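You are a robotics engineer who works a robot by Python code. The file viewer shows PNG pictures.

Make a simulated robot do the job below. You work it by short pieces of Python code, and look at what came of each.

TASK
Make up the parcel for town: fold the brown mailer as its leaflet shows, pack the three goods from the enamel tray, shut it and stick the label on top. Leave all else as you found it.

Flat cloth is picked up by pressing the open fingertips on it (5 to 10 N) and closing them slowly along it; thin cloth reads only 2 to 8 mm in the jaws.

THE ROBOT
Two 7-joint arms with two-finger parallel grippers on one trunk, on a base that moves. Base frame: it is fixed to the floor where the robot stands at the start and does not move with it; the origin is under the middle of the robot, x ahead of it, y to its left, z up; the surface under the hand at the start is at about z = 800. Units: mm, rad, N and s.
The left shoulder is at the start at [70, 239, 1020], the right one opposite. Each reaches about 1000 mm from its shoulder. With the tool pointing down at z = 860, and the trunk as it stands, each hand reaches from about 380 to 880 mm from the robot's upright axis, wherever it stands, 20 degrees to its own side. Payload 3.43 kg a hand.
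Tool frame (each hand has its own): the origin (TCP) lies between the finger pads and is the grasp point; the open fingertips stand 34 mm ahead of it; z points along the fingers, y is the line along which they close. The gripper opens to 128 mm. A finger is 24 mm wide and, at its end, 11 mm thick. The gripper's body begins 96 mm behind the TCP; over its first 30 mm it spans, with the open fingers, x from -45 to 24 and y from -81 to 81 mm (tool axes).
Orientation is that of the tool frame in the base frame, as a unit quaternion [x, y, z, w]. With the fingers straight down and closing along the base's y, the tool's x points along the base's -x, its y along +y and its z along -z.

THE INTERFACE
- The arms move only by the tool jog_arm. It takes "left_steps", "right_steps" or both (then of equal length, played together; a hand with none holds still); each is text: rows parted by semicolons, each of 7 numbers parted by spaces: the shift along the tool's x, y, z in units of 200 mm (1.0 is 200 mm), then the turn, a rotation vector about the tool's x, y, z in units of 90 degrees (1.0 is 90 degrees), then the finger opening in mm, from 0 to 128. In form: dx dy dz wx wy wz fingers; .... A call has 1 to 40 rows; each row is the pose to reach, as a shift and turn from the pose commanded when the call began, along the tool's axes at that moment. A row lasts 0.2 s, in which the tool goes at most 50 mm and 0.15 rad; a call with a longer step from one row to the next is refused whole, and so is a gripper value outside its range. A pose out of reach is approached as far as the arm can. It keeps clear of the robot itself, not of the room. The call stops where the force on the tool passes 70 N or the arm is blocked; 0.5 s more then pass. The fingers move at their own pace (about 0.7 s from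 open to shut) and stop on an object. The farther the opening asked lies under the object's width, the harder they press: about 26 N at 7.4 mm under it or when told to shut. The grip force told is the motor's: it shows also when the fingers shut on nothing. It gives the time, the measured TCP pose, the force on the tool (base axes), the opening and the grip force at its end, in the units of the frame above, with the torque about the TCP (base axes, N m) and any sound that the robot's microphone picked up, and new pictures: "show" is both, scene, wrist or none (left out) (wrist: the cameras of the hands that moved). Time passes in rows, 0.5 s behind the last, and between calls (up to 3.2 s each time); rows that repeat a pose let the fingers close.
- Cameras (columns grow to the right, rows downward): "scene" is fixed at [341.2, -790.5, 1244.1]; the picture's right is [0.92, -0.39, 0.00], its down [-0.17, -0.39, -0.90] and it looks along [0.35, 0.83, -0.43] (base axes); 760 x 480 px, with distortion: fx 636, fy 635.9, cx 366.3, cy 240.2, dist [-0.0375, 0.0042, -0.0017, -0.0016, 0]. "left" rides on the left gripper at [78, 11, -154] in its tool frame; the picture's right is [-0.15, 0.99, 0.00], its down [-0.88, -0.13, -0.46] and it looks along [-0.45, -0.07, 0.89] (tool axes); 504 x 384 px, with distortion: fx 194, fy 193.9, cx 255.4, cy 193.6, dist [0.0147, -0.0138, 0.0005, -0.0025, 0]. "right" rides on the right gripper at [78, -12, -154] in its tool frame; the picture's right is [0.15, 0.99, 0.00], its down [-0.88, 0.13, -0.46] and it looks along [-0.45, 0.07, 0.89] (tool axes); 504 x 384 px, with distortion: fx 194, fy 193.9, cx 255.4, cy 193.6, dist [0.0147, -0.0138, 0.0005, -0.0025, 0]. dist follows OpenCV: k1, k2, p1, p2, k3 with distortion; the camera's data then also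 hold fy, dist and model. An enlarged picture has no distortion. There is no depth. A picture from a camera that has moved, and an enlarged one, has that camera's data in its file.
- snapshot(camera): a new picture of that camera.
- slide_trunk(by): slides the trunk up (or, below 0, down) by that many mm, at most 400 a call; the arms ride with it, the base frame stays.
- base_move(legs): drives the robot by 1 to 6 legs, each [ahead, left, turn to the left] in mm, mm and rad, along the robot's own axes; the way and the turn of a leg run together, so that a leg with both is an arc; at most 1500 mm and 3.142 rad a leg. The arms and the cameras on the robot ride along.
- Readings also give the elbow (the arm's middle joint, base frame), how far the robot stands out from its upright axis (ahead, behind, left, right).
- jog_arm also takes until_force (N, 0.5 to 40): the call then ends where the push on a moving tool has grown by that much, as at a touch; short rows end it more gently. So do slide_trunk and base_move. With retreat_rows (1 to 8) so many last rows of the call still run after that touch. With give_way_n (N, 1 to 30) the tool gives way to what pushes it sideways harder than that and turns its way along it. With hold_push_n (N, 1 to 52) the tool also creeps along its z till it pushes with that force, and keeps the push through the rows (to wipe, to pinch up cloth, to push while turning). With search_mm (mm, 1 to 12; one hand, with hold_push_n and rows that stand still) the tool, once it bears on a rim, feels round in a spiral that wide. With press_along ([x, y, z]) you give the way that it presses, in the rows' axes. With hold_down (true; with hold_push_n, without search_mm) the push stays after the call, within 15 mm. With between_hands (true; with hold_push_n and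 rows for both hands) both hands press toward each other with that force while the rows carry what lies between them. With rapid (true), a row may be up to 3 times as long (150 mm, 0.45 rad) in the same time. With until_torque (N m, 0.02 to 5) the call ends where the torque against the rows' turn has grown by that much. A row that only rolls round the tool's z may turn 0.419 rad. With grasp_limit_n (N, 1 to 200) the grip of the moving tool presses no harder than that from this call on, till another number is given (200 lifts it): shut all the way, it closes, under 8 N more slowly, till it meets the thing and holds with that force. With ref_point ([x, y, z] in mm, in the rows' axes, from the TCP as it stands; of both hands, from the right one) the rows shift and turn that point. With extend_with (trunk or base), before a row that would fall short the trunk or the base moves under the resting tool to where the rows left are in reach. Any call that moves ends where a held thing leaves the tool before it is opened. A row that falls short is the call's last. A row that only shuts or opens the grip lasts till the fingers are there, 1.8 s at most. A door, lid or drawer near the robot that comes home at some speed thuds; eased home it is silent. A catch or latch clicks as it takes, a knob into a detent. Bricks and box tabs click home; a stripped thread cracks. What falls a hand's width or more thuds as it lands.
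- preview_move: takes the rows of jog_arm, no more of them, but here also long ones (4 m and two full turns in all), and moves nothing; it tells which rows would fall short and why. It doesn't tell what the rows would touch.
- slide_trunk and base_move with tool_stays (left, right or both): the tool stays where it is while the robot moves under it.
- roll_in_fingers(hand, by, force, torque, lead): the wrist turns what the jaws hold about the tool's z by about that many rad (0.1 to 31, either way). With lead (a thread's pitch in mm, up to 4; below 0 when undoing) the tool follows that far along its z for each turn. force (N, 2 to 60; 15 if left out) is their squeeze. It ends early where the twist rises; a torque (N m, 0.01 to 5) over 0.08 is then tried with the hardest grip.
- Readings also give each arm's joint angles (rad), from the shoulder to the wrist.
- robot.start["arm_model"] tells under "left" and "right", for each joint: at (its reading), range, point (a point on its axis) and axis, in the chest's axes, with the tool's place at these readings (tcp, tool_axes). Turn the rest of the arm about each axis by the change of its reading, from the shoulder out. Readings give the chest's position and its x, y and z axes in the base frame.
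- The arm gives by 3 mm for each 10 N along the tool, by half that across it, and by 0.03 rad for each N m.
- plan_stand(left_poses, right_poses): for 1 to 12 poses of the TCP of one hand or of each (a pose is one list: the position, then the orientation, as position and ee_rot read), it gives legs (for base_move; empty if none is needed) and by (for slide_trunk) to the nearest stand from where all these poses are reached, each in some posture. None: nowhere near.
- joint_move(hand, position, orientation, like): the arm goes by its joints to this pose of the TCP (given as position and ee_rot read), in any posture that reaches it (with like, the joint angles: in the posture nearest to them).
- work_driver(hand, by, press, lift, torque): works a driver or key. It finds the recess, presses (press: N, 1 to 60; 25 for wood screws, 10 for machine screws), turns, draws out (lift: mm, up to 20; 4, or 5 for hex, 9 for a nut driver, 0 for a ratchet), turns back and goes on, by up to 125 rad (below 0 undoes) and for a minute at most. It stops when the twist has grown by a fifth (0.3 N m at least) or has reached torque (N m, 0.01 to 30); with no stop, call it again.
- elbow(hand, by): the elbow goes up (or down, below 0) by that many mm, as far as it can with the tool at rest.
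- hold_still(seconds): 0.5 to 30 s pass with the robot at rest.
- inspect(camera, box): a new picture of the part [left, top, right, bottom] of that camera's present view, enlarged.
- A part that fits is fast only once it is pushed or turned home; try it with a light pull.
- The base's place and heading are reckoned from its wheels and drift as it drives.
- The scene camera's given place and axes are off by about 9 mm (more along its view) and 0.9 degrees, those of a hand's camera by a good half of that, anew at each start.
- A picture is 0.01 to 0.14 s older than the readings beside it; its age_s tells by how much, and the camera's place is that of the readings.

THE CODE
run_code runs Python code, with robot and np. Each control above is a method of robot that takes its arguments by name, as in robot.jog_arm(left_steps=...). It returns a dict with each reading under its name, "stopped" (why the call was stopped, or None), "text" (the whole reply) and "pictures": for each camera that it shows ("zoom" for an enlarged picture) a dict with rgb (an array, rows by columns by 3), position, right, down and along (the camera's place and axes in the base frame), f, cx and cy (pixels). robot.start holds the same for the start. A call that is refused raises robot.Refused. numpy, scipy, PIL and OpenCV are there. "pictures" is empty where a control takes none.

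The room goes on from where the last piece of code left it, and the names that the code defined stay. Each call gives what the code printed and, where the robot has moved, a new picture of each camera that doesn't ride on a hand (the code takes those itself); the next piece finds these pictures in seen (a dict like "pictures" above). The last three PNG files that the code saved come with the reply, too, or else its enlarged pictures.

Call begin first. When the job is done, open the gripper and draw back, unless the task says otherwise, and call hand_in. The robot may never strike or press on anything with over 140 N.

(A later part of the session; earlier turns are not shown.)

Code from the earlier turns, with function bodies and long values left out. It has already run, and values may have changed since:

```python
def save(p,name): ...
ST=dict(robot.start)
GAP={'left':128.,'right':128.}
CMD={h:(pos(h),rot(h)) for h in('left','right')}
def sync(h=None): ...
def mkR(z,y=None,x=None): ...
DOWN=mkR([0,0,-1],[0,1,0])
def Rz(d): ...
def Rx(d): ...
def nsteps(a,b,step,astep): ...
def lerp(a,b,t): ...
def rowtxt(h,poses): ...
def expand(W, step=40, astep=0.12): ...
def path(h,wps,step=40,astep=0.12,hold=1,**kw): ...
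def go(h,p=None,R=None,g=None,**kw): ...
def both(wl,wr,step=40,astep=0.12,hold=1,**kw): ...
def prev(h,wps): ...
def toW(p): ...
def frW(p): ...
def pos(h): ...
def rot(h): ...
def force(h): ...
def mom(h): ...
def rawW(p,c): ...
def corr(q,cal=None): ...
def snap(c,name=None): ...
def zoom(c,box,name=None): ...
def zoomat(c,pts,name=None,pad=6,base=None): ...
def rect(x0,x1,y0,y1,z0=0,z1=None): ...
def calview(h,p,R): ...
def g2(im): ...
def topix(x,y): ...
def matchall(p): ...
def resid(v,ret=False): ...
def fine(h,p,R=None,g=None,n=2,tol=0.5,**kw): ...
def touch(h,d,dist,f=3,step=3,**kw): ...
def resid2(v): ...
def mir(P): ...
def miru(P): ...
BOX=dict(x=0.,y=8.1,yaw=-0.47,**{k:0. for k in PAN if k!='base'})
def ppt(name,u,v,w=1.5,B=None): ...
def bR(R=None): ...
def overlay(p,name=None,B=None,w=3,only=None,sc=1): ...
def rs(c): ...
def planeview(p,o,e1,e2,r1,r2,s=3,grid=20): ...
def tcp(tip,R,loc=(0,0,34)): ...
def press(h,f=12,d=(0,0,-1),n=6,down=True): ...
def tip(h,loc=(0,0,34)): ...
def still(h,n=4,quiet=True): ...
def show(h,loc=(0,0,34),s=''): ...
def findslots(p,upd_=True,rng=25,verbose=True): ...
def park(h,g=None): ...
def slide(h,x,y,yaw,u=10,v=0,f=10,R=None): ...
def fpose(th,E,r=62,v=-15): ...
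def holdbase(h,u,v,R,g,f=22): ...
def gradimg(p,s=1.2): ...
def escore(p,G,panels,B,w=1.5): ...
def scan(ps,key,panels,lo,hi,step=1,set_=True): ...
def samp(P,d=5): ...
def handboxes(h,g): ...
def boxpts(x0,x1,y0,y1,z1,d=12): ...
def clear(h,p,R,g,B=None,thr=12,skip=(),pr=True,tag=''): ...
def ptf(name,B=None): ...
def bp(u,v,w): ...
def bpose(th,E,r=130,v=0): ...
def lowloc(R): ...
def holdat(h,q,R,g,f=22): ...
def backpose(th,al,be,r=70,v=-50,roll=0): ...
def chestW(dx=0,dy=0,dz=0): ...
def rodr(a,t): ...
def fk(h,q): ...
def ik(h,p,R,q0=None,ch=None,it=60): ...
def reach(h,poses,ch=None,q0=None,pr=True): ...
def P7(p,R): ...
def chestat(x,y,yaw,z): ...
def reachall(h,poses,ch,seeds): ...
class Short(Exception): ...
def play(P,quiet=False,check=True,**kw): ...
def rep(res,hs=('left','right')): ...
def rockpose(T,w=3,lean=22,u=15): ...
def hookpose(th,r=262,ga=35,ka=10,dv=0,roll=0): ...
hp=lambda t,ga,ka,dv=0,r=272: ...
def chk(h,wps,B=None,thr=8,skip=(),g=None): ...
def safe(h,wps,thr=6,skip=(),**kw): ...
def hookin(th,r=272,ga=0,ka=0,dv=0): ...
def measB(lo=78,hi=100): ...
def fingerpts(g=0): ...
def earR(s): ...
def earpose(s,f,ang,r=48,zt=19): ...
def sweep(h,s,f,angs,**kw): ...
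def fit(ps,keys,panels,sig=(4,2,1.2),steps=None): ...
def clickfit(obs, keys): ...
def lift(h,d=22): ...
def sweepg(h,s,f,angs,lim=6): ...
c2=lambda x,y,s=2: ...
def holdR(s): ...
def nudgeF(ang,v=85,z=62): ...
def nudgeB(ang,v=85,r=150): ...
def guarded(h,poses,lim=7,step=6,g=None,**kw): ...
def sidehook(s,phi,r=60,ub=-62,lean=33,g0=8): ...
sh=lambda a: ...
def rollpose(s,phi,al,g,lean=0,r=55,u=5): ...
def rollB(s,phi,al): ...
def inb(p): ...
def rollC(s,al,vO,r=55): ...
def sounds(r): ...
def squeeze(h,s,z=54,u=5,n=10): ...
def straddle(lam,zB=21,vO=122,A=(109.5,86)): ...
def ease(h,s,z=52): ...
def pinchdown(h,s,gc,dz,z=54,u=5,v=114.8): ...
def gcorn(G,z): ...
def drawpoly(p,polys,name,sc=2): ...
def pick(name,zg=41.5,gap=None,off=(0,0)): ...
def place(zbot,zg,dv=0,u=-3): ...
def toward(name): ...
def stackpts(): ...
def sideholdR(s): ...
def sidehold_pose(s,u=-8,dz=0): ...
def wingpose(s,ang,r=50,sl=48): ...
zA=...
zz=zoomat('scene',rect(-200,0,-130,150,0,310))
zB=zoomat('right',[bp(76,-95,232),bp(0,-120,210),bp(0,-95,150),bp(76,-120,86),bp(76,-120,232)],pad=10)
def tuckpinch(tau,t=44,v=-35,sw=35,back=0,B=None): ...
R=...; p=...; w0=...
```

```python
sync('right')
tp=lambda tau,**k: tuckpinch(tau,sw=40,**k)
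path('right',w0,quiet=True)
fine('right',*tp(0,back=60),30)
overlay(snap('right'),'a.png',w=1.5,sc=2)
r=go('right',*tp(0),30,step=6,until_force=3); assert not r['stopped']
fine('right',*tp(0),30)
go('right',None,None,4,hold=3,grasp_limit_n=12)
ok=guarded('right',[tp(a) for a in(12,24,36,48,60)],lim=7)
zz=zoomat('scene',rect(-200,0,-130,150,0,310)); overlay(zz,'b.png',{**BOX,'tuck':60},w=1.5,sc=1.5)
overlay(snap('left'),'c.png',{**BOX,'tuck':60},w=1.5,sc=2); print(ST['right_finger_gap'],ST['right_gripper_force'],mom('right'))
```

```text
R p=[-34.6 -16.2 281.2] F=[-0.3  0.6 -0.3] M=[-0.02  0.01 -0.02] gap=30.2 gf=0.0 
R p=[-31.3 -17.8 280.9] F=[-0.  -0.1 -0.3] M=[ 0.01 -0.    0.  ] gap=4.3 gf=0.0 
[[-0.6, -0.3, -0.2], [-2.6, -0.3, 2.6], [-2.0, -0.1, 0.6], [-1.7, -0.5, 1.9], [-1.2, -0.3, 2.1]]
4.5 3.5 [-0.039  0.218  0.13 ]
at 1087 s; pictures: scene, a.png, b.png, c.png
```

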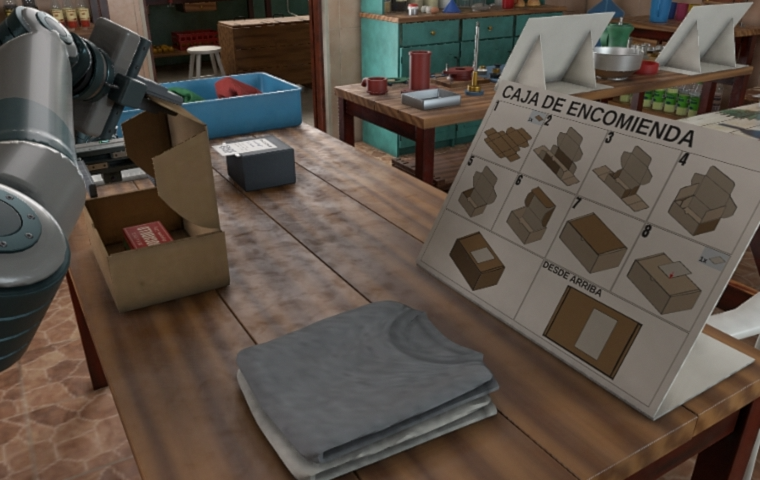

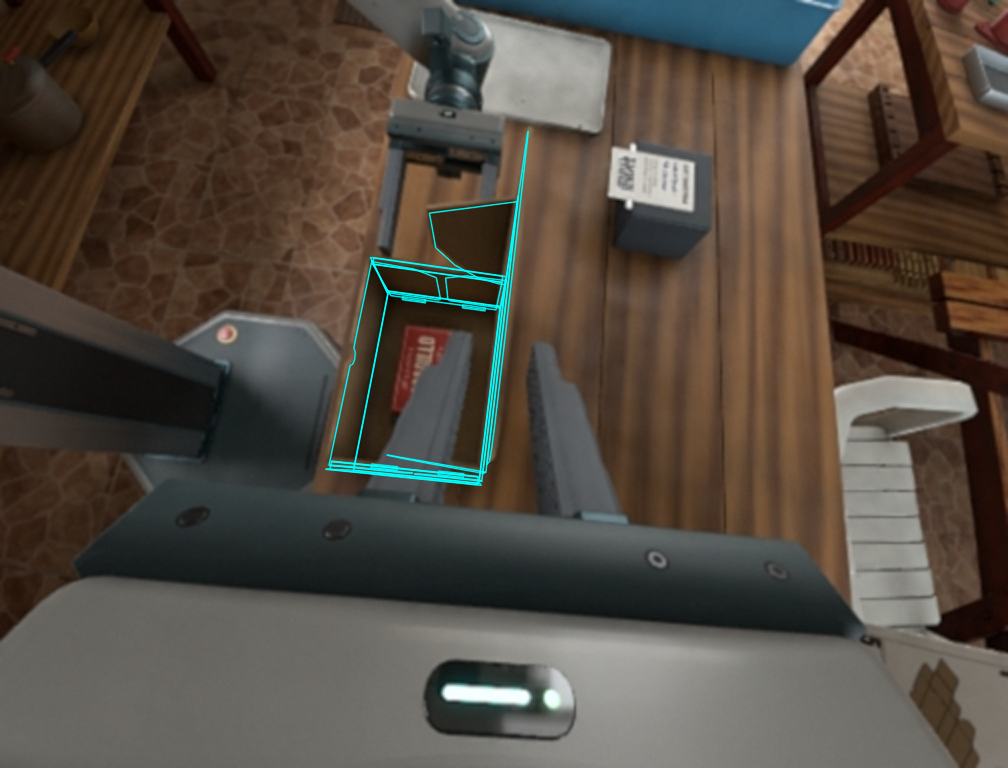

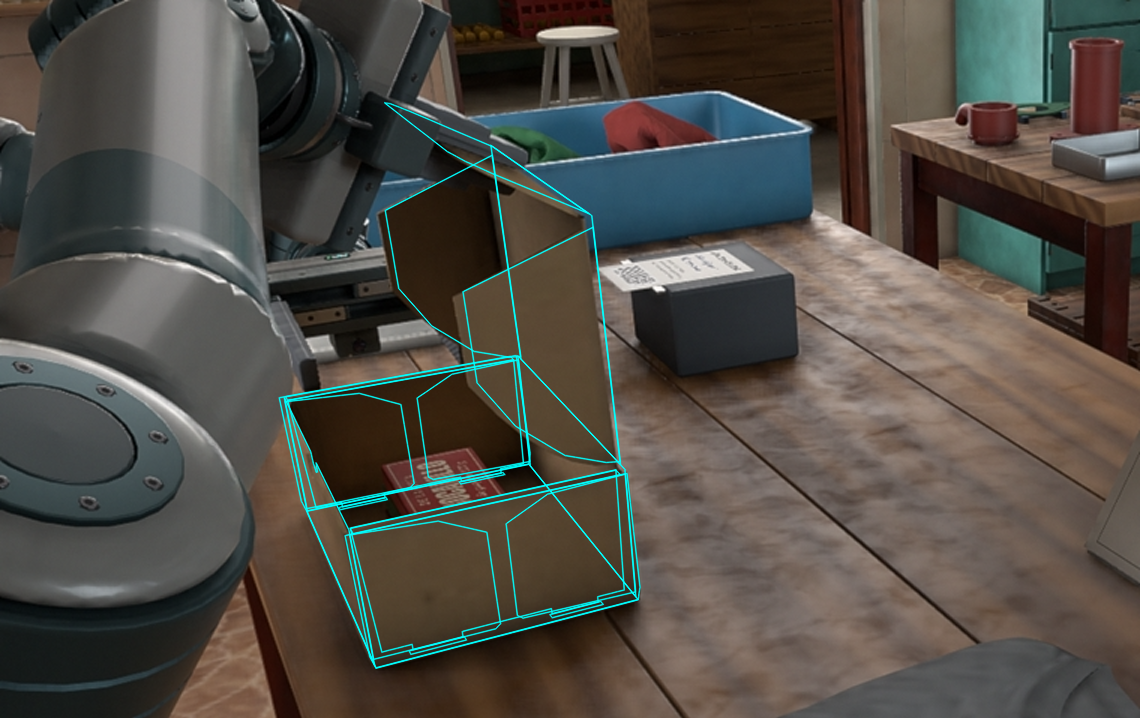

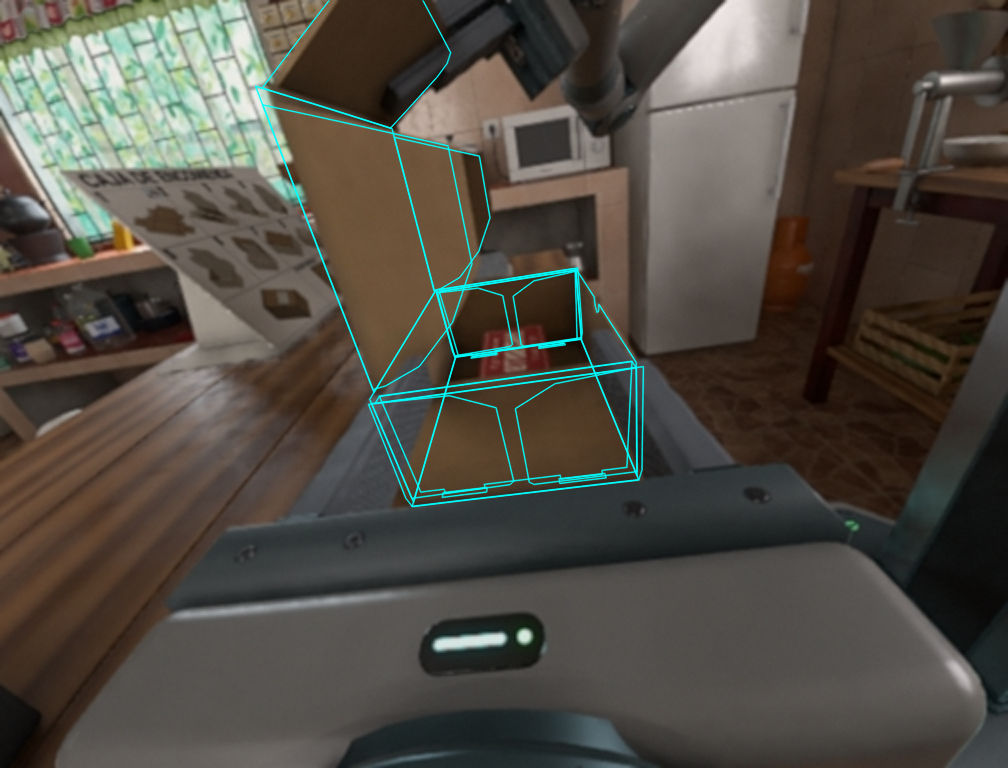

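```python
import inspect as _i
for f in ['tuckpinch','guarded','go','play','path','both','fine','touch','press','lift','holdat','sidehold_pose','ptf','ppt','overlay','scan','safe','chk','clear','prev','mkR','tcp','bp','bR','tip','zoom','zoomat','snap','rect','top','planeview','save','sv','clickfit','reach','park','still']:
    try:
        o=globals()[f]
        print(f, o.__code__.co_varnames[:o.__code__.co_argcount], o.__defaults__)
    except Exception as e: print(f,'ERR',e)
print(BOX)
print(GAP, pos('right'), pos('left'), force('right'), force('left'))
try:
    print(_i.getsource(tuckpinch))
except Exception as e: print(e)
```

```text
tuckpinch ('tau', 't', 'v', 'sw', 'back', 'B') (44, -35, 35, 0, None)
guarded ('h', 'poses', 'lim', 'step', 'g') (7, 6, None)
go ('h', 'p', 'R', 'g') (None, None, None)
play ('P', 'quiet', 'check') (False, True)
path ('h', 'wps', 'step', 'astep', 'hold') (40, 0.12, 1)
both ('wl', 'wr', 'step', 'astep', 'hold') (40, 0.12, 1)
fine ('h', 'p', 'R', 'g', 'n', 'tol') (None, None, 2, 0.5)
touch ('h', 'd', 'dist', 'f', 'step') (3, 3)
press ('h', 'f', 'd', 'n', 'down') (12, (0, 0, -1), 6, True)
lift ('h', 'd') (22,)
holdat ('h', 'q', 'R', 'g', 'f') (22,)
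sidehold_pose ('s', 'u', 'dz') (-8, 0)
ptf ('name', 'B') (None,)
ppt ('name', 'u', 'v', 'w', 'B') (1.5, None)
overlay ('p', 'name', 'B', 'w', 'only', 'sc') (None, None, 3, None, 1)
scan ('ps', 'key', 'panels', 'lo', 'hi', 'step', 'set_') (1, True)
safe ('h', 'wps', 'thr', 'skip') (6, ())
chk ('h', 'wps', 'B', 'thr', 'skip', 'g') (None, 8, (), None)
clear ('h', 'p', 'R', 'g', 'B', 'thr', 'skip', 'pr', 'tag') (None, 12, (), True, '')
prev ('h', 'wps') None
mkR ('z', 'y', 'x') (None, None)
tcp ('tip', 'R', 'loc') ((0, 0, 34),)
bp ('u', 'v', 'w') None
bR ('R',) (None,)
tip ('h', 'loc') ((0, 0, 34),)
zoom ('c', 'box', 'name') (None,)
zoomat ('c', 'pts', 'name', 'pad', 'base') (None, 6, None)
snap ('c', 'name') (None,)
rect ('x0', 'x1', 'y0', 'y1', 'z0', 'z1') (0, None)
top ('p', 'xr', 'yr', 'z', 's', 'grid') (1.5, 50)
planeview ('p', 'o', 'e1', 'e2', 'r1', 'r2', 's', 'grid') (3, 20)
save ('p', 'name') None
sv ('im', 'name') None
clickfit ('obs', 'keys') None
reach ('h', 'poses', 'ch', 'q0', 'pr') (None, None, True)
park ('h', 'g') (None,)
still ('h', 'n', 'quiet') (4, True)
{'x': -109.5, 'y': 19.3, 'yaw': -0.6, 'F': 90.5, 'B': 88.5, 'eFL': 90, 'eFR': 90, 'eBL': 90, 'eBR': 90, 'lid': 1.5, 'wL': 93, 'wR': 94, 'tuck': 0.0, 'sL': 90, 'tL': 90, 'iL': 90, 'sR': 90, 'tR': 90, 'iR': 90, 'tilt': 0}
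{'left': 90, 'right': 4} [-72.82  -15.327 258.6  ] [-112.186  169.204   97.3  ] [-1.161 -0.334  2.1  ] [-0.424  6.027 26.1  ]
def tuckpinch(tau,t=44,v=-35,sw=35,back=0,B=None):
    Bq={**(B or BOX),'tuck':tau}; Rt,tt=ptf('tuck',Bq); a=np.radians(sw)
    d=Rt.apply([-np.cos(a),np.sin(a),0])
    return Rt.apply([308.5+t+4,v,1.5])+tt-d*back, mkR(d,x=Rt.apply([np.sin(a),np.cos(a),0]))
at 1087 s; pictures: none, as the robot has not moved
```

```python
p=snap('scene','a.png'); p=snap('right','b.png'); p=snap('left','c.png')
```

```text
at 1087 s; pictures: a.png, b.png, c.png
```

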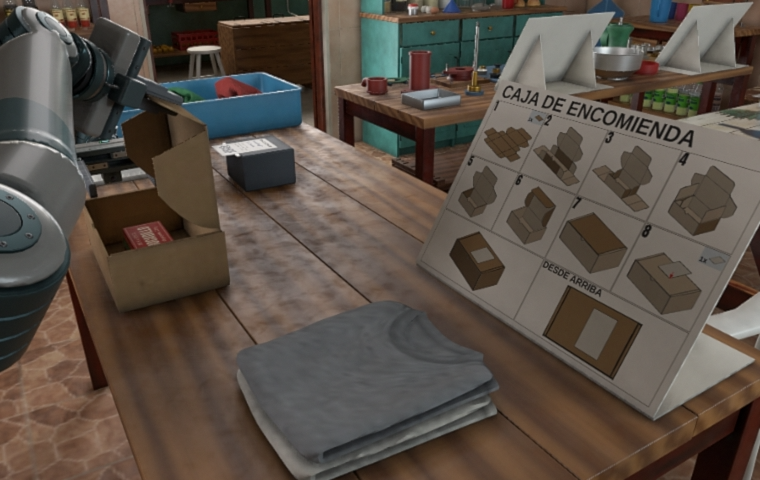

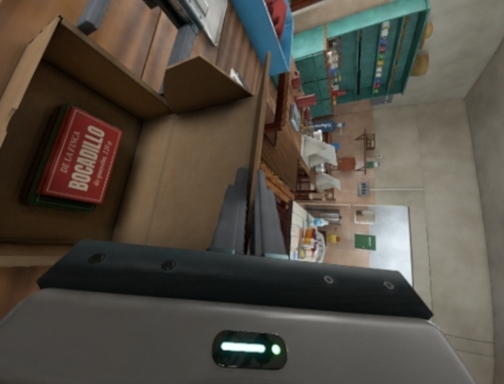

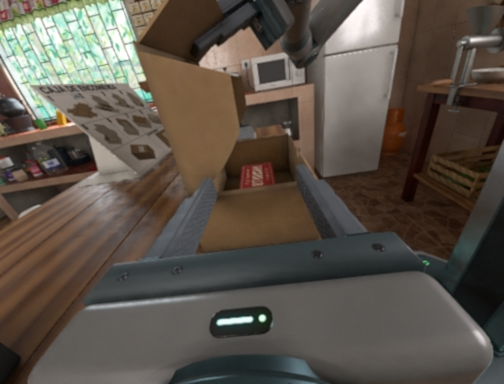

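```python
ok=guarded('right',[tp(a) for a in (72,84,96,106)],lim=7)
rep(dict(text=''))
BOX['tuck']=104
ps=snap('scene'); pl=snap('left')
z=zoomat('scene',np.array([bp(u,v,w) for u in(-80,100) for v in(-120,120) for w in (60,270)]))
overlay(z,'a.png',only=['lid','tuck','wR','wL','sR'],w=1.5)
overlay(pl,'b.png',only=['lid','tuck','wR','wL','sL'],w=1.5,sc=2)
pr=snap('right'); overlay(pr,'c.png',only=['lid','tuck','wR','wL','sL'],w=1.5,sc=2)
```

```text
STOP at 1 stopped in row 5 (right hand): the held thing left the tool; the commanded pose is now the measured 
[[-1.1, -0.0, 1.4], [-0.4, 0.7, 1.6]]
L p=[-112.2  169.2   97.3] F=[ 1.2  4.5 26.8] M=[-0.77  0.09 -0.22] gap=89.9 gf=0.1 R p=[-79.5 -17.7 240. ] F=[-0.4  0.7  1.6] M=[-0.09  0.04 -0.02] gap=3.7 gf=1.5  |
at 1090 s; pictures: scene, a.png, b.png, c.png
```

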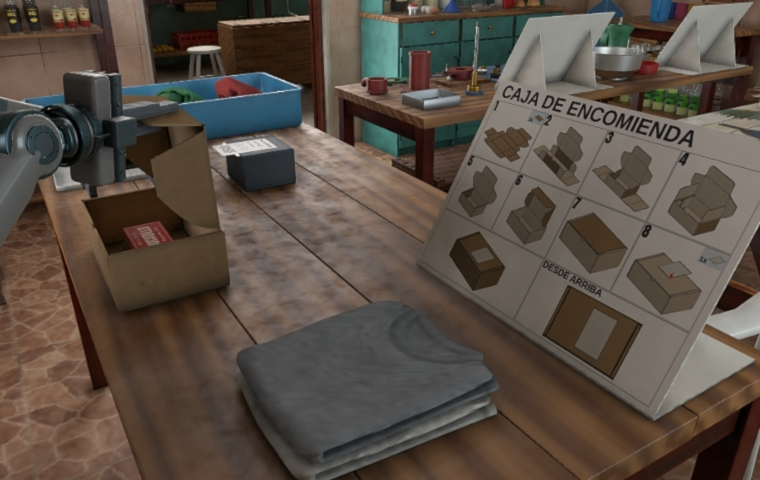

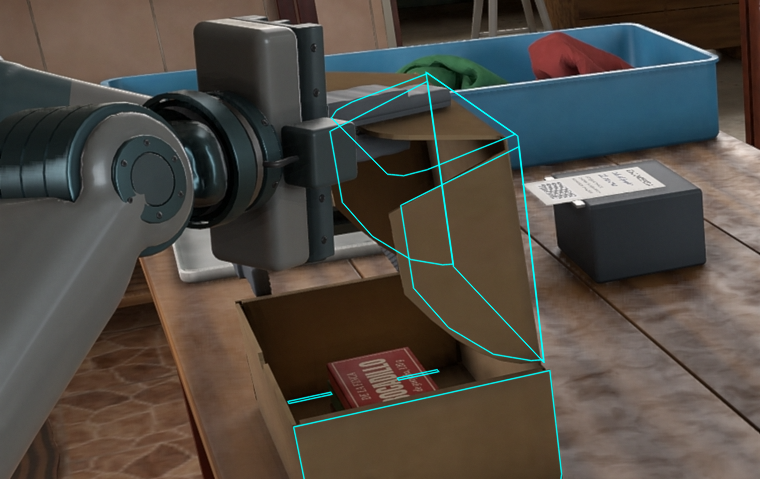

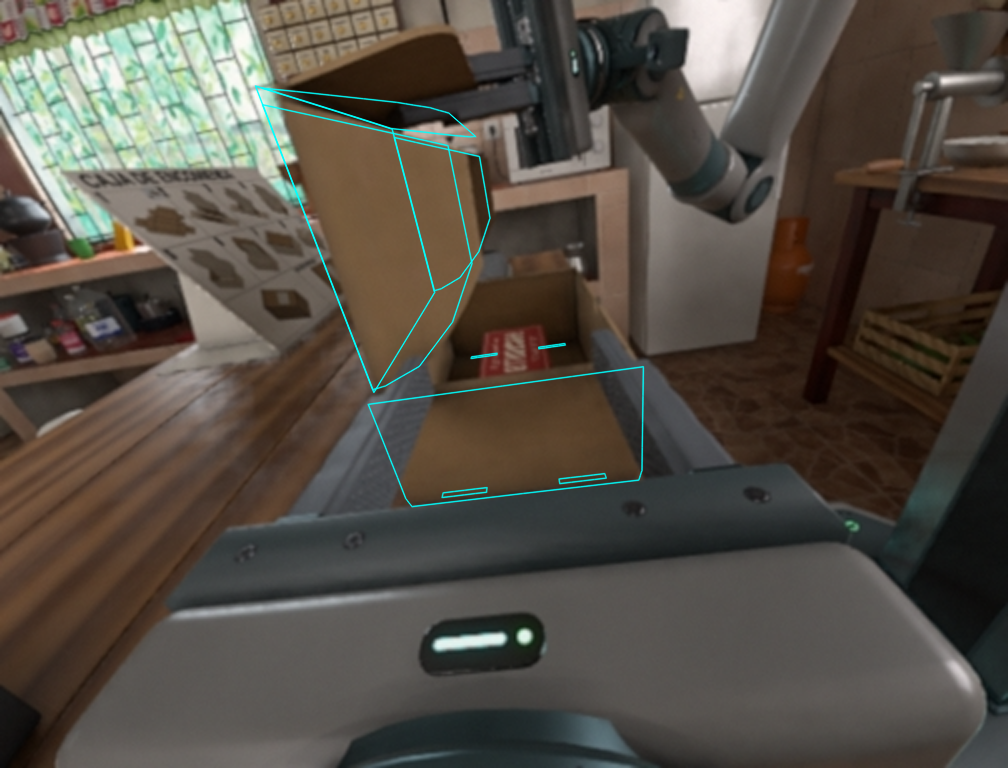

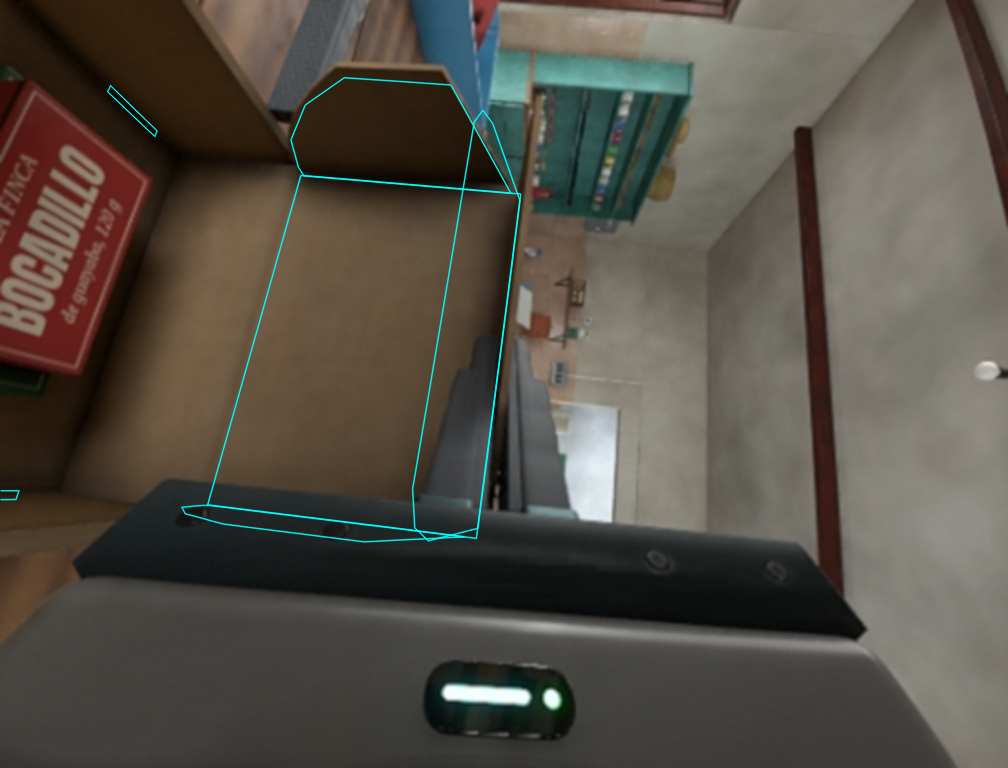

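```python
B0=dict(BOX)
BOX['tuck']=78
scan([z,pl,pr],'lid',['lid','wR','wL'],-2,12,0.5)
scan([z,pl],'tuck',['tuck'],60,100,1)
lidm=BOX['lid']
BOX['lid']=B0['lid']
for a in (90,98,106):
    for k in range(3):
        sync('right')
        if guarded('right',[tp(a)],lim=7): break
        if np.linalg.norm(force('right'))>5: break
rep(dict(text=''))
ps=snap('scene'); pl=snap('left'); pr=snap('right')
z=zoomat('scene',np.array([bp(u,v,w) for u in(-80,100) for v in(-120,120) for w in (60,270)]))
BOX['tuck']=100
scan([z,pl,pr],'lid',['lid','wR','wL'],-2,14,0.5)
scan([z,pl],'tuck',['tuck'],85,115,1)
overlay(z,'a.png',only=['lid','tuck','wR','wL','sR'],w=1.5)
overlay(pl,'b.png',only=['lid','tuck','wR','wL','sL'],w=1.5,sc=2)
overlay(pr,'c.png',only=['lid','tuck','wR','wL','sL'],w=1.5,sc=2)
B1=dict(BOX); BOX['lid']=B0['lid']
```

```text
lid = 4.5 score 1.289 median 0.961
tuck = 80.0 score 0.999 median 0.742
[[-1.5, 0.1, 1.9]]
[[-1.4, 1.0, 3.1]]
[[-2.0, 2.7, 6.5]]
L p=[-112.3  169.1   97.3] F=[ 2.2  3.4 24.9] M=[-0.75  0.11 -0.19] gap=90.0 gf=0.1 R p=[-79.1 -16.9 222.6] F=[-2.   2.7  6.5] M=[-0.06 -0.01  0.06] gap=3.9 gf=2.1  | 
lid = 6.5 score 1.251 median 0.937
tuck = 101.0 score 1.027 median 0.747
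at 1093 s; pictures: scene, a.png, b.png, c.png
```

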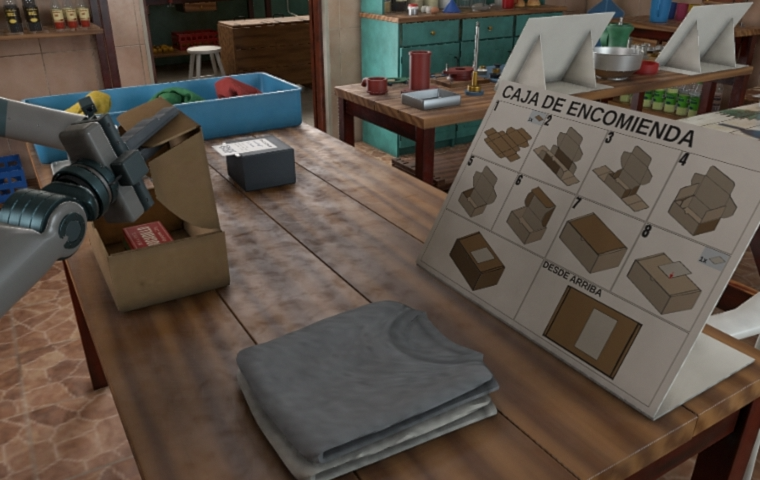

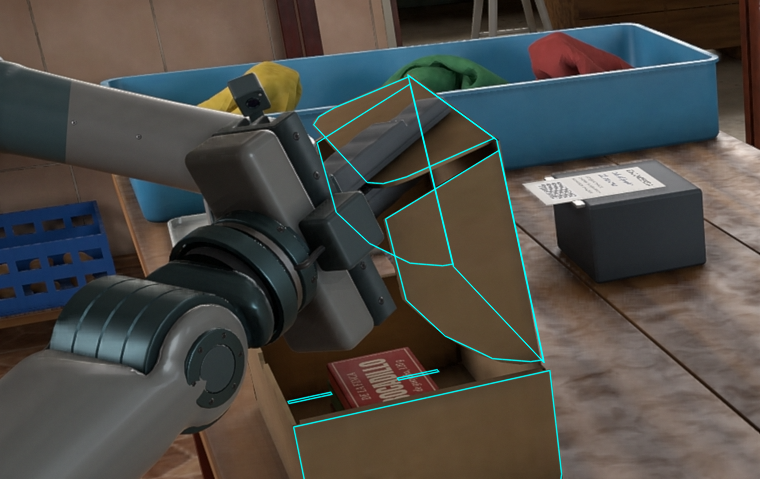

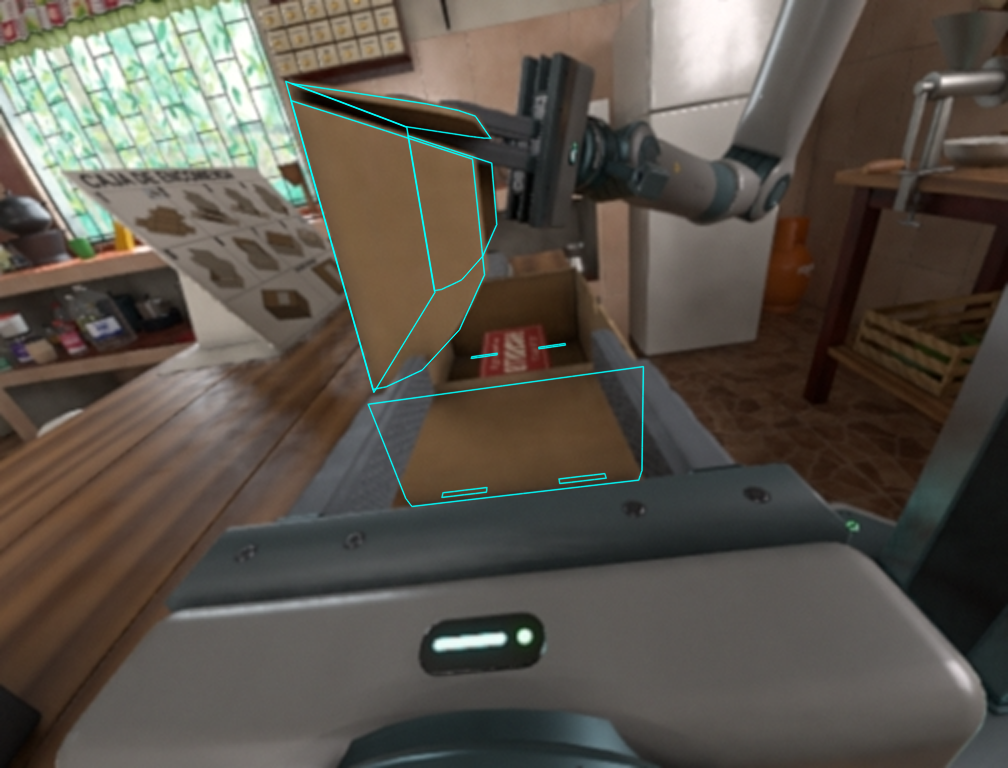

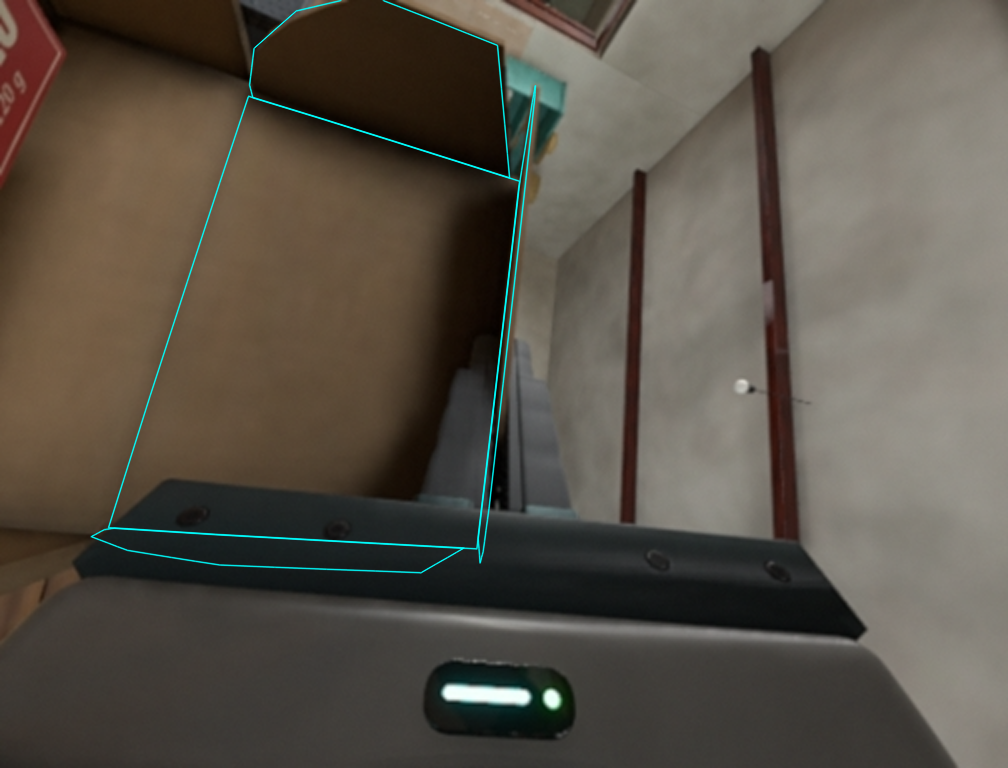

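```python
still('right',4); print(force('right'),mom('right'))
clear('right',pos('right'),rot('right'),4,B1,25)
for a in (110,114,118): 
    p_,R_=tp(a); clear('right',p_,R_,4,{**B1,'tuck':a-5},20,tag=str(a))
```

```text
[-2.119  3.447  5.7  ] [-0.031 -0.006  0.07 ]
 {'tip+/lid': 1.7, 'tip-/lid': -1.0, 'fing+/wR': 19.8, 'fing-/wR': 8.5, 'body/wR': 10.1, 'tip+/tuck': -0.4, 'tip-/tuck': 1.1, 'fing+/tuck': -0.8, 'fing-/tuck': 1.4}
110 {'tip+/lid': 0.3, 'tip-/lid': -2.5, 'fing+/wR': 13.5, 'fing-/wR': 7.2, 'body/wR': 6.2, 'tip+/tuck': -3.4, 'tip-/tuck': 4.4, 'fing+/tuck': -3.4, 'fing-/tuck': 4.4}
114 {'body/eFR': 18.9, 'tip+/lid': -0.3, 'tip-/lid': -3.0, 'fing+/wR': 9.7, 'fing-/wR': 4.9, 'body/wR': 3.2, 'tip+/tuck': -4.2, 'tip-/tuck': 5.2, 'fing+/tuck': -4.2, 'fing-/tuck': 5.2, 'body/sR': 16.8, 'body/tR': 14.9, 'body/iR': 14.9}
118 {'body/eFR': 11.0, 'tip+/lid': -0.3, 'tip-/lid': -3.4, 'fing+/wR': 8.0, 'fing-/wR': 2.4, 'body/wR': 0.7, 'tip+/tuck': -5.1, 'tip-/tuck': 6.1, 'fing+/tuck': -5.1, 'fing-/tuck': 6.1, 'body/sR': 8.5, 'body/tR': 5.9, 'body/iR': 5.9}
at 1094 s; pictures: scene
```

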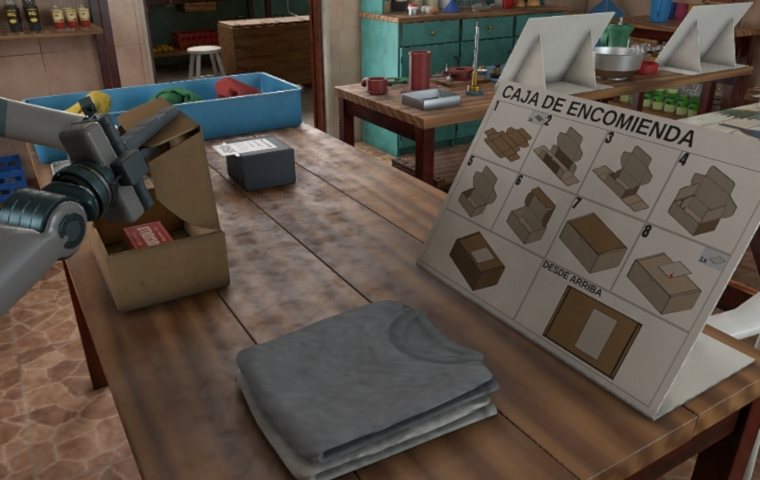

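```python
sync('right')
def gstep(h,poses,lim=7,**kw):
    for w in poses:
        for k in range(3):
            sync(h); r=path(h,[w],step=6,astep=0.06,hold=1,quiet=True,until_force=lim,**kw)
            if sounds(r): print(sounds(r))
            if not r['stopped']: break
            if 'held thing left' not in r['stopped']:
                print('STOP',r['stopped'][:150],np.round(force(h),1)); return False
        print(np.round(force(h),1).tolist(),end=' ')
    print(); return True
gstep('right',[tp(a) for a in (96,84,74)])
p_,R_=tp(72)
go('right',p_,R_,30,hold=3,until_force=7)
pl=snap('left'); z=zoomat('scene',np.array([bp(u,v,w) for u in(-80,100) for v in(-120,120) for w in (60,270)]))
BOX['tuck']=70
scan([z,pl],'lid',['lid','wR','wL'],-2,14,0.5)
scan([z,pl],'tuck',['tuck'],50,90,1)
overlay(z,'a.png',only=['lid','tuck','wR','wL','sR'],w=1.5)
overlay(pl,'b.png',only=['lid','tuck','wR','wL','sL'],w=1.5,sc=2)
```

```text
[0.4, -0.1, 5.2] [-1.1, -1.3, 4.8] [-0.6, 0.5, -3.4] 
R p=[-79.4 -15.7 248. ] F=[ 0.3 -0.5 -0.1] M=[ 0.01 -0.    0.01] gap=29.6 gf=0.2 
lid = 5.5 score 0.873 median 0.562
tuck = 70.0 score 0.922 median 0.649
at 1099 s; pictures: scene, a.png, b.png
```

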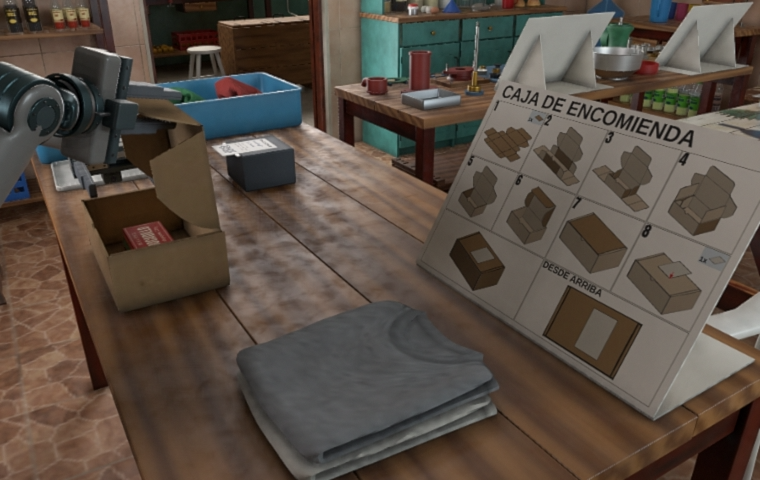

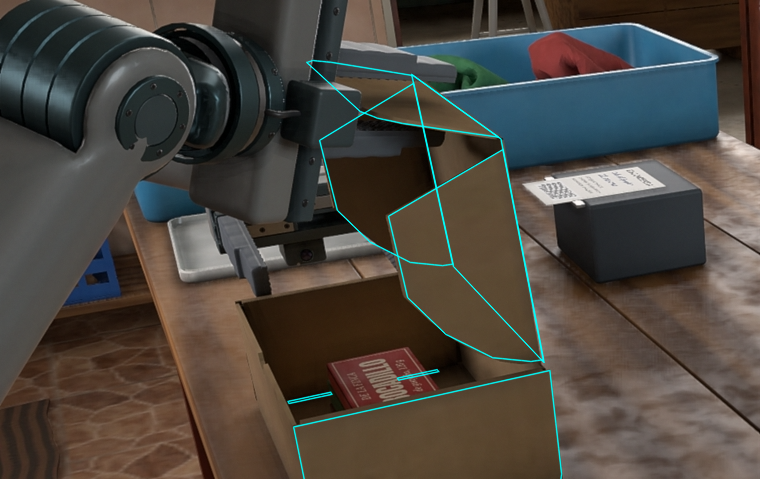

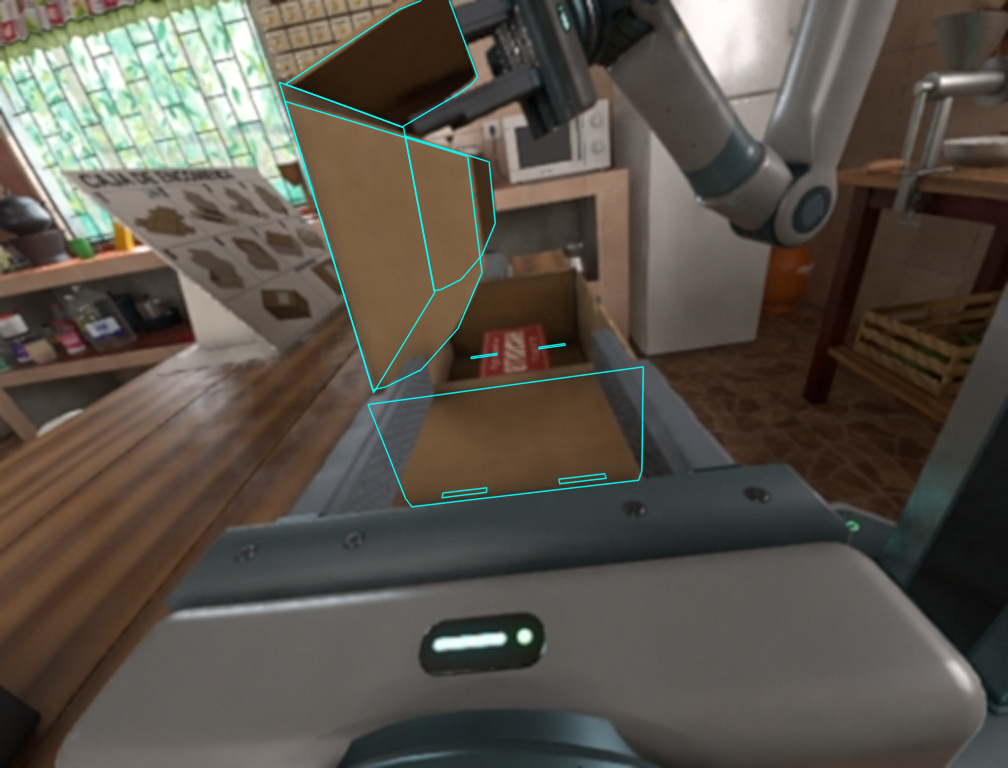

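```python
sync('right'); R_=CMD['right'][1]; p_=CMD['right'][0]-R_.apply([0,0,100])
safe('right',[(p_,R_,30)],thr=3,step=20)
rep(dict(text=''))
def lidB(delta,tau): return {**BOX,'lid':180-BOX['B']-delta,'tuck':tau}
def vR(phi):
    d=np.array([np.cos(np.radians(phi)),0,np.sin(np.radians(phi))])
    return Rz(BOX['yaw'])*mkR(d,x=[0,1,0])
def vpose(delta,tau,phi,a,g=None,v=0,off=0):
    # finger A's inner tip edge on the lid's outer face, a mm from the tuck crease; finger B on the flap (or gap g)
    Bq=lidB(delta,tau); R=vR(phi); A=ppt('lid',308.5-a,v,-off,Bq)
    Rt,tt=ptf('tuck',Bq); n=Rt.apply([0,0,1]); o=ppt('tuck',308.5,v,0,Bq)
    yb=R.apply([0,1,0]); 
    if yb@Rz(BOX['yaw']).apply([np.sin(np.radians(phi)),0,-np.cos(np.radians(phi))])<0: yb=-yb   # from A toward B
    gg=((o-A)@n)/(yb@n); r=(A+yb*gg-o)@Rt.apply([1,0,0])
    if g is None: g=gg
    return (A+yb*g/2-R.apply([0,0,34]),R,float(g)),gg,r
d0=180-BOX['B']-BOX['lid']; print('delta now',d0)
print(np.round(vR(-90).as_matrix(),2))
for (dl,ta,ph,a,g) in [(d0,70,-110,30,128),(70,70,-105,30,128),(55,70,-100,32,128),(44,70,-95,33,128),(44,70,-95,33,None),(42,90,-85,40,None),(40,109,-76,45,None),(30,109,-66,45,None),(22,106,-59,45,None),(18,100,-70,45,110),(10,95,-75,45,110),(0,90,-80,45,110)]:
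    w,gg,r=vpose(dl,ta,ph,a,g)
    print(round(dl),ta,ph,np.round(w[0]),'g',round(w[2]),'touch gap',round(gg),'r',round(r),end=' ')
    clear('right',w[0],w[1],w[2],lidB(dl,ta),6)
    Bq=lidB(dl,ta); print('    flap tip',np.round(inb(ppt('tuck',384.5,0,0,Bq)),1))
```

```text
chk right 5 {}
Traceback (most recent call last):
  File "code116", line 2, in <module>
    safe('right',[(p_,R_,30)],thr=3,step=20)
    ~~~~^^^^^^^^^^^^^^^^^^^^^^^^^^^^^^^^^^^^
  File "code50", line 12, in safe
    return path(h,wps,**kw)
  File "code5", line 71, in path
    return play(P,**kw)
  File "code40", line 9, in play
    if 'every row is in reach' not in t: raise Short(t)
                                         ^^^^^^^^^^^^^^
Short: right hand would fall short: row 5, 6 (row 5: joint 4 at its end (1 is at the shoulder); short by 10.0 mm and 0.0 rad; the last pose is in reach with the trunk moved by 50.0 mm; with extend_with the robot looks for a place from which the rows are in reach)
at 1099 s; pictures: scene
```

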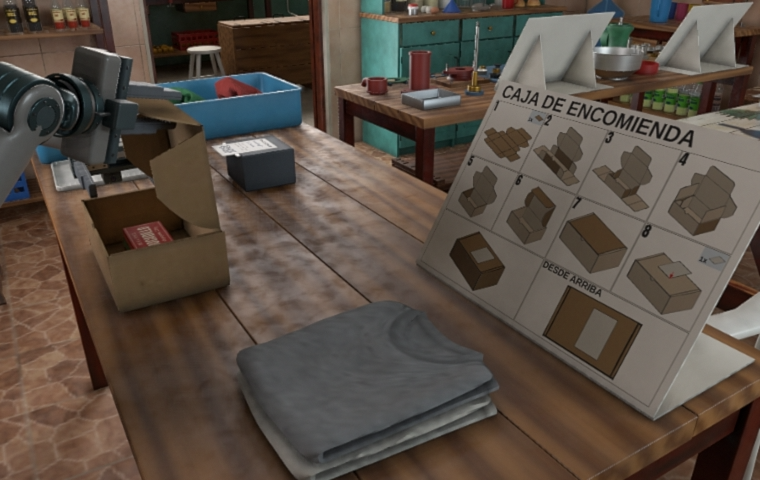

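```python
sync('right'); R_=CMD['right'][1]; p0=CMD['right'][0]
w1=(p0-R_.apply([0,0,70]),R_,30); w2=(w1[0]+[0,-110,8],R_,30)
safe('right',[w1,w2],thr=3,step=20)
rep(dict(text=''))
def lidB(delta,tau): return {**BOX,'lid':180-BOX['B']-delta-90+0,'tuck':tau}
def lidB(delta,tau): return {**BOX,'lid':180-BOX['B']-delta,'tuck':tau}
def vR(phi):
    d=np.array([np.cos(np.radians(phi)),0,np.sin(np.radians(phi))])
    return Rz(BOX['yaw'])*mkR(d,x=[0,1,0])
def vpose(delta,tau,phi,a,g=None,v=0,off=0):
    # finger A's inner tip edge on the lid's outer face, a mm from the tuck crease; finger B on the flap (or gap g)
    Bq=lidB(delta,tau); R=vR(phi); A=ppt('lid',308.5-a,v,-off,Bq)
    Rt,tt=ptf('tuck',Bq); n=Rt.apply([0,0,1]); o=ppt('tuck',308.5,v,0,Bq)
    yb=R.apply([0,1,0]); 
    if yb@Rz(BOX['yaw']).apply([np.sin(np.radians(phi)),0,-np.cos(np.radians(phi))])<0: yb=-yb   # from A toward B
    gg=((o-A)@n)/(yb@n); r=(A+yb*gg-o)@Rt.apply([1,0,0])
    if g is None: g=gg
    return (A+yb*g/2-R.apply([0,0,34]),R,float(g)),gg,r
d0=180-BOX['B']-BOX['lid']; print('delta now',d0)
print(np.round(vR(-90).as_matrix(),2))
for (dl,ta,ph,a,g) in [(d0,70,-110,30,128),(70,70,-105,30,128),(55,70,-100,32,128),(44,70,-95,33,128),(44,70,-95,33,None),(42,90,-85,40,None),(40,109,-76,45,None),(30,109,-66,45,None),(22,106,-59,45,None),(18,100,-70,45,110),(10,95,-75,45,110),(0,90,-80,45,110)]:
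    w,gg,r=vpose(dl,ta,ph,a,g)
    print(round(dl),ta,ph,np.round(w[0]),'g',round(w[2]),'touch gap',round(gg),'r',round(r),end=' ')
    clear('right',w[0],w[1],w[2],lidB(dl,ta),6)
    Bq=lidB(dl,ta); print('    flap tip',np.round(inb(ppt('tuck',384.5,0,0,Bq)),1))
```

```text
chk right 10 {}
L p=[-112.2  169.    97.3] F=[ 1.2  3.8 25.5] M=[-0.76  0.08 -0.16] gap=89.7 gf=0.1 R p=[-127.9 -172.2  270.6] F=[ 0.2  0.1 -0.4] M=[-0.03  0.01  0.02] gap=29.6 gf=0.0  | 
delta now 86.0
[[ 0.01  1.    0.  ]
 [ 1.   -0.01 -0.  ]
 [-0.    0.   -1.  ]]
86 70 -110 [-87.  19. 258.] g 128 touch gap 418 r 406  {'tip+/lid': 0.5}
    flap tip [ -4.8  -0.  256. ]
70 70 -105 [-123.   19.  247.] g 128 touch gap 113 r 97  {'tip+/lid': 0.6}
    flap tip [-48.6  -0.  226.5]
55 70 -100 [-154.   20.  226.] g 128 touch gap 73 r 54  {'tip+/lid': 0.6}
    flap tip [-80.8  -0.  188.9]
44 70 -95 [-174.   20.  206.] g 128 touch gap 62 r 41  {'tip+/lid': 0.1}
    flap tip [-97.6  -0.  156.7]
44 70 -95 [-141.   20.  203.] g 62 touch gap 62 r 41  {'tip+/lid': 0.1, 'tip-/tuck': 0.1}
    flap tip [-97.6  -0.  156.7]
42 90 -85 [-144.   20.  190.] g 61 touch gap 61 r 43  {'tip+/lid': 0.6, 'tip-/tuck': 1.0}
    flap tip [-84.1  -0.  129.4]
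40 109 -76 [-144.   20.  180.] g 54 touch gap 54 r 44  {'tip+/lid': 0.6, 'tip-/tuck': 0.1}
    flap tip [-64.2  -0.  110.5]
30 109 -66 [-159.   20.  159.] g 54 touch gap 54 r 44  {'tip+/lid': 0.6, 'tip-/tuck': 0.1}
    flap tip [-66.4  -0.   85.4]
22 106 -59 [-168.   20.  140.] g 57 touch gap 57 r 45  {'tip-/F': 3.8, 'tip+/lid': 0.6, 'tip-/tuck': -0.0}
    flap tip [-68.9  -0.   65.7]
18 100 -70 [-193.   20.  132.] g 110 touch gap 52 r 31  {'tip+/lid': 0.6}
    flap tip [-75.1  -0.   56.3]
10 95 -75 [-195.   20.  124.] g 110 touch gap 49 r 19  {'tip+/lid': 0.6}
    flap tip [-76.2  -0.   35.7]
0 90 -80 [-195.   20.  111.] g 110 touch gap 47 r 7  {'tip+/lid': 0.6}
    flap tip [-71.8  -0.    9.5]
at 1102 s; pictures: scene
```

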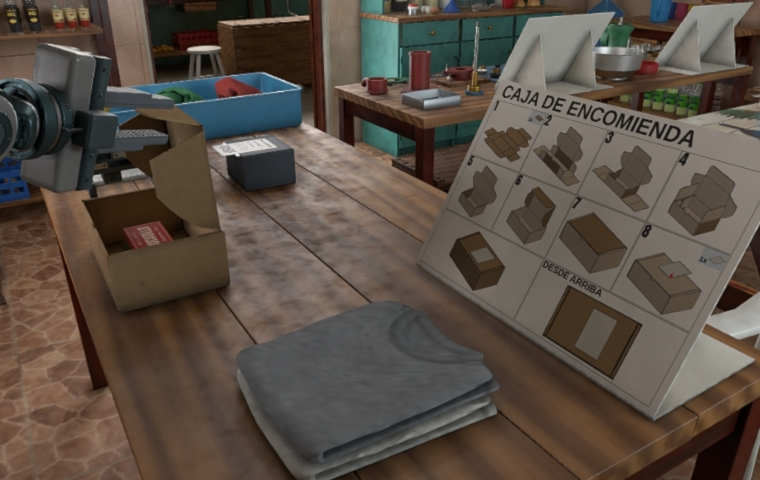

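```python
w0=vpose(d0,70,-108,30,128,off=12)[0]
wa=(w0[0]+[0,0,85],w0[1],128)
sync('right')
wm=(np.array([-110,-150,350.]),CMD['right'][1],30)
reach('right',[wm,wa,w0]+[vpose(*k)[0] for k in [(70,70,-105,30,128),(44,70,-95,33,128),(40,109,-76,45,None),(22,106,-59,45,None),(0,90,-80,45,110)]])
safe('right',[wm,wa],thr=10)
rep(dict(text=''))
pr=snap('right'); pl=snap('left'); z=zoomat('scene',np.array([bp(u,v,w) for u in(-80,100) for v in(-120,120) for w in (0,270)]))
overlay(z,'a.png',w=1.5)
overlay(pl,'b.png',only=['lid','tuck','wR','wL','sL'],w=1.5,sc=2)
overlay(pr,'c.png',w=1.5,sc=2)
```

```text
err 12.0 q [ 0.22  0.4  -0.04  2.49 -2.28  1.25 -1.39] minmargin 0.02 j 4 elbow [-452. -405.  133.]
err 0.0 q [ 1.81  0.17 -1.8   1.42 -1.01  1.54 -0.38] minmargin 0.46 j 6 elbow [-153. -283.  606.]
err 0.0 q [ 1.66  0.17 -1.8   1.43 -1.15  1.48 -0.37] minmargin 0.53 j 6 elbow [-144. -283.  544.]
err 0.0 q [ 1.64  0.22 -1.78  1.65 -1.25  1.42 -0.19] minmargin 0.59 j 6 elbow [-146. -303.  537.]
err 0.0 q [ 1.58  0.24 -1.78  1.93 -1.55  1.36  0.11] minmargin 0.59 j 4 elbow [-147. -312.  509.]
err 0.0 q [ 1.55  0.21 -1.86  2.04 -1.95  1.39  0.33] minmargin 0.47 j 4 elbow [-145. -302.  496.]
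err 0.0 q [ 1.51  0.09 -2.06  2.18 -2.36  1.54  0.69] minmargin 0.33 j 4 elbow [-142. -254.  473.]
err 0.0 q [ 1.39  0.2  -1.89  2.06 -2.06  1.41  0.39] minmargin 0.45 j 4 elbow [-152. -296.  428.]
chk right 22 {}
Traceback (most recent call last):
  File "code118", line 6, in <module>
    safe('right',[wm,wa],thr=10)
    ~~~~^^^^^^^^^^^^^^^^^^^^^^^^
  File "code50", line 12, in safe
    return path(h,wps,**kw)
  File "code5", line 71, in path
    return play(P,**kw)
  File "code40", line 9, in play
    if 'every row is in reach' not in t: raise Short(t)
                                         ^^^^^^^^^^^^^^
Short: right hand would fall short: row 3, 4, 5, 6, 7, 8 (row 3: joint 4 at its end (1 is at the shoulder); short by 10.0 mm and 0.0 rad; another posture of the arm reaches the last pose; with extend_with the robot looks for a place from which the rows are in reach)
at 1102 s; pictures: scene
```

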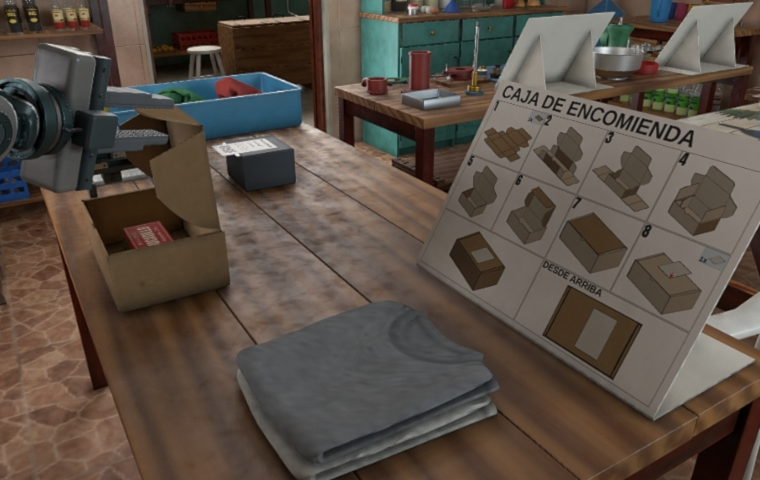

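```python
sync('right')
wm=(np.array([-40,-195,330.]),CMD['right'][1],30)
wm2=(np.array([-60,-150,360.]),wa[1],128)
safe('right',[wm,wm2,wa],thr=10)
rep(dict(text=''))
pr=snap('right'); pl=snap('left'); z=zoomat('scene',np.array([bp(u,v,w) for u in(-80,100) for v in(-120,120) for w in (0,270)]))
overlay(z,'a.png',w=1.5)
overlay(pl,'b.png',only=['lid','tuck','wR','wL','sL'],w=1.5,sc=2)
overlay(pr,'c.png',w=1.5,sc=2)
```

```text
chk right 32 {}
L p=[-112.2  168.8   97.3] F=[ 0.3  5.8 24.9] M=[-0.83  0.11 -0.2 ] gap=89.8 gf=0.2 R p=[-75.   20.5 345.2] F=[ 1.   0.1 -0.1] M=[-0.02  0.02  0.  ] gap=127.7 gf=0.0  |
at 1107 s; pictures: scene, a.png, b.png, c.png
```

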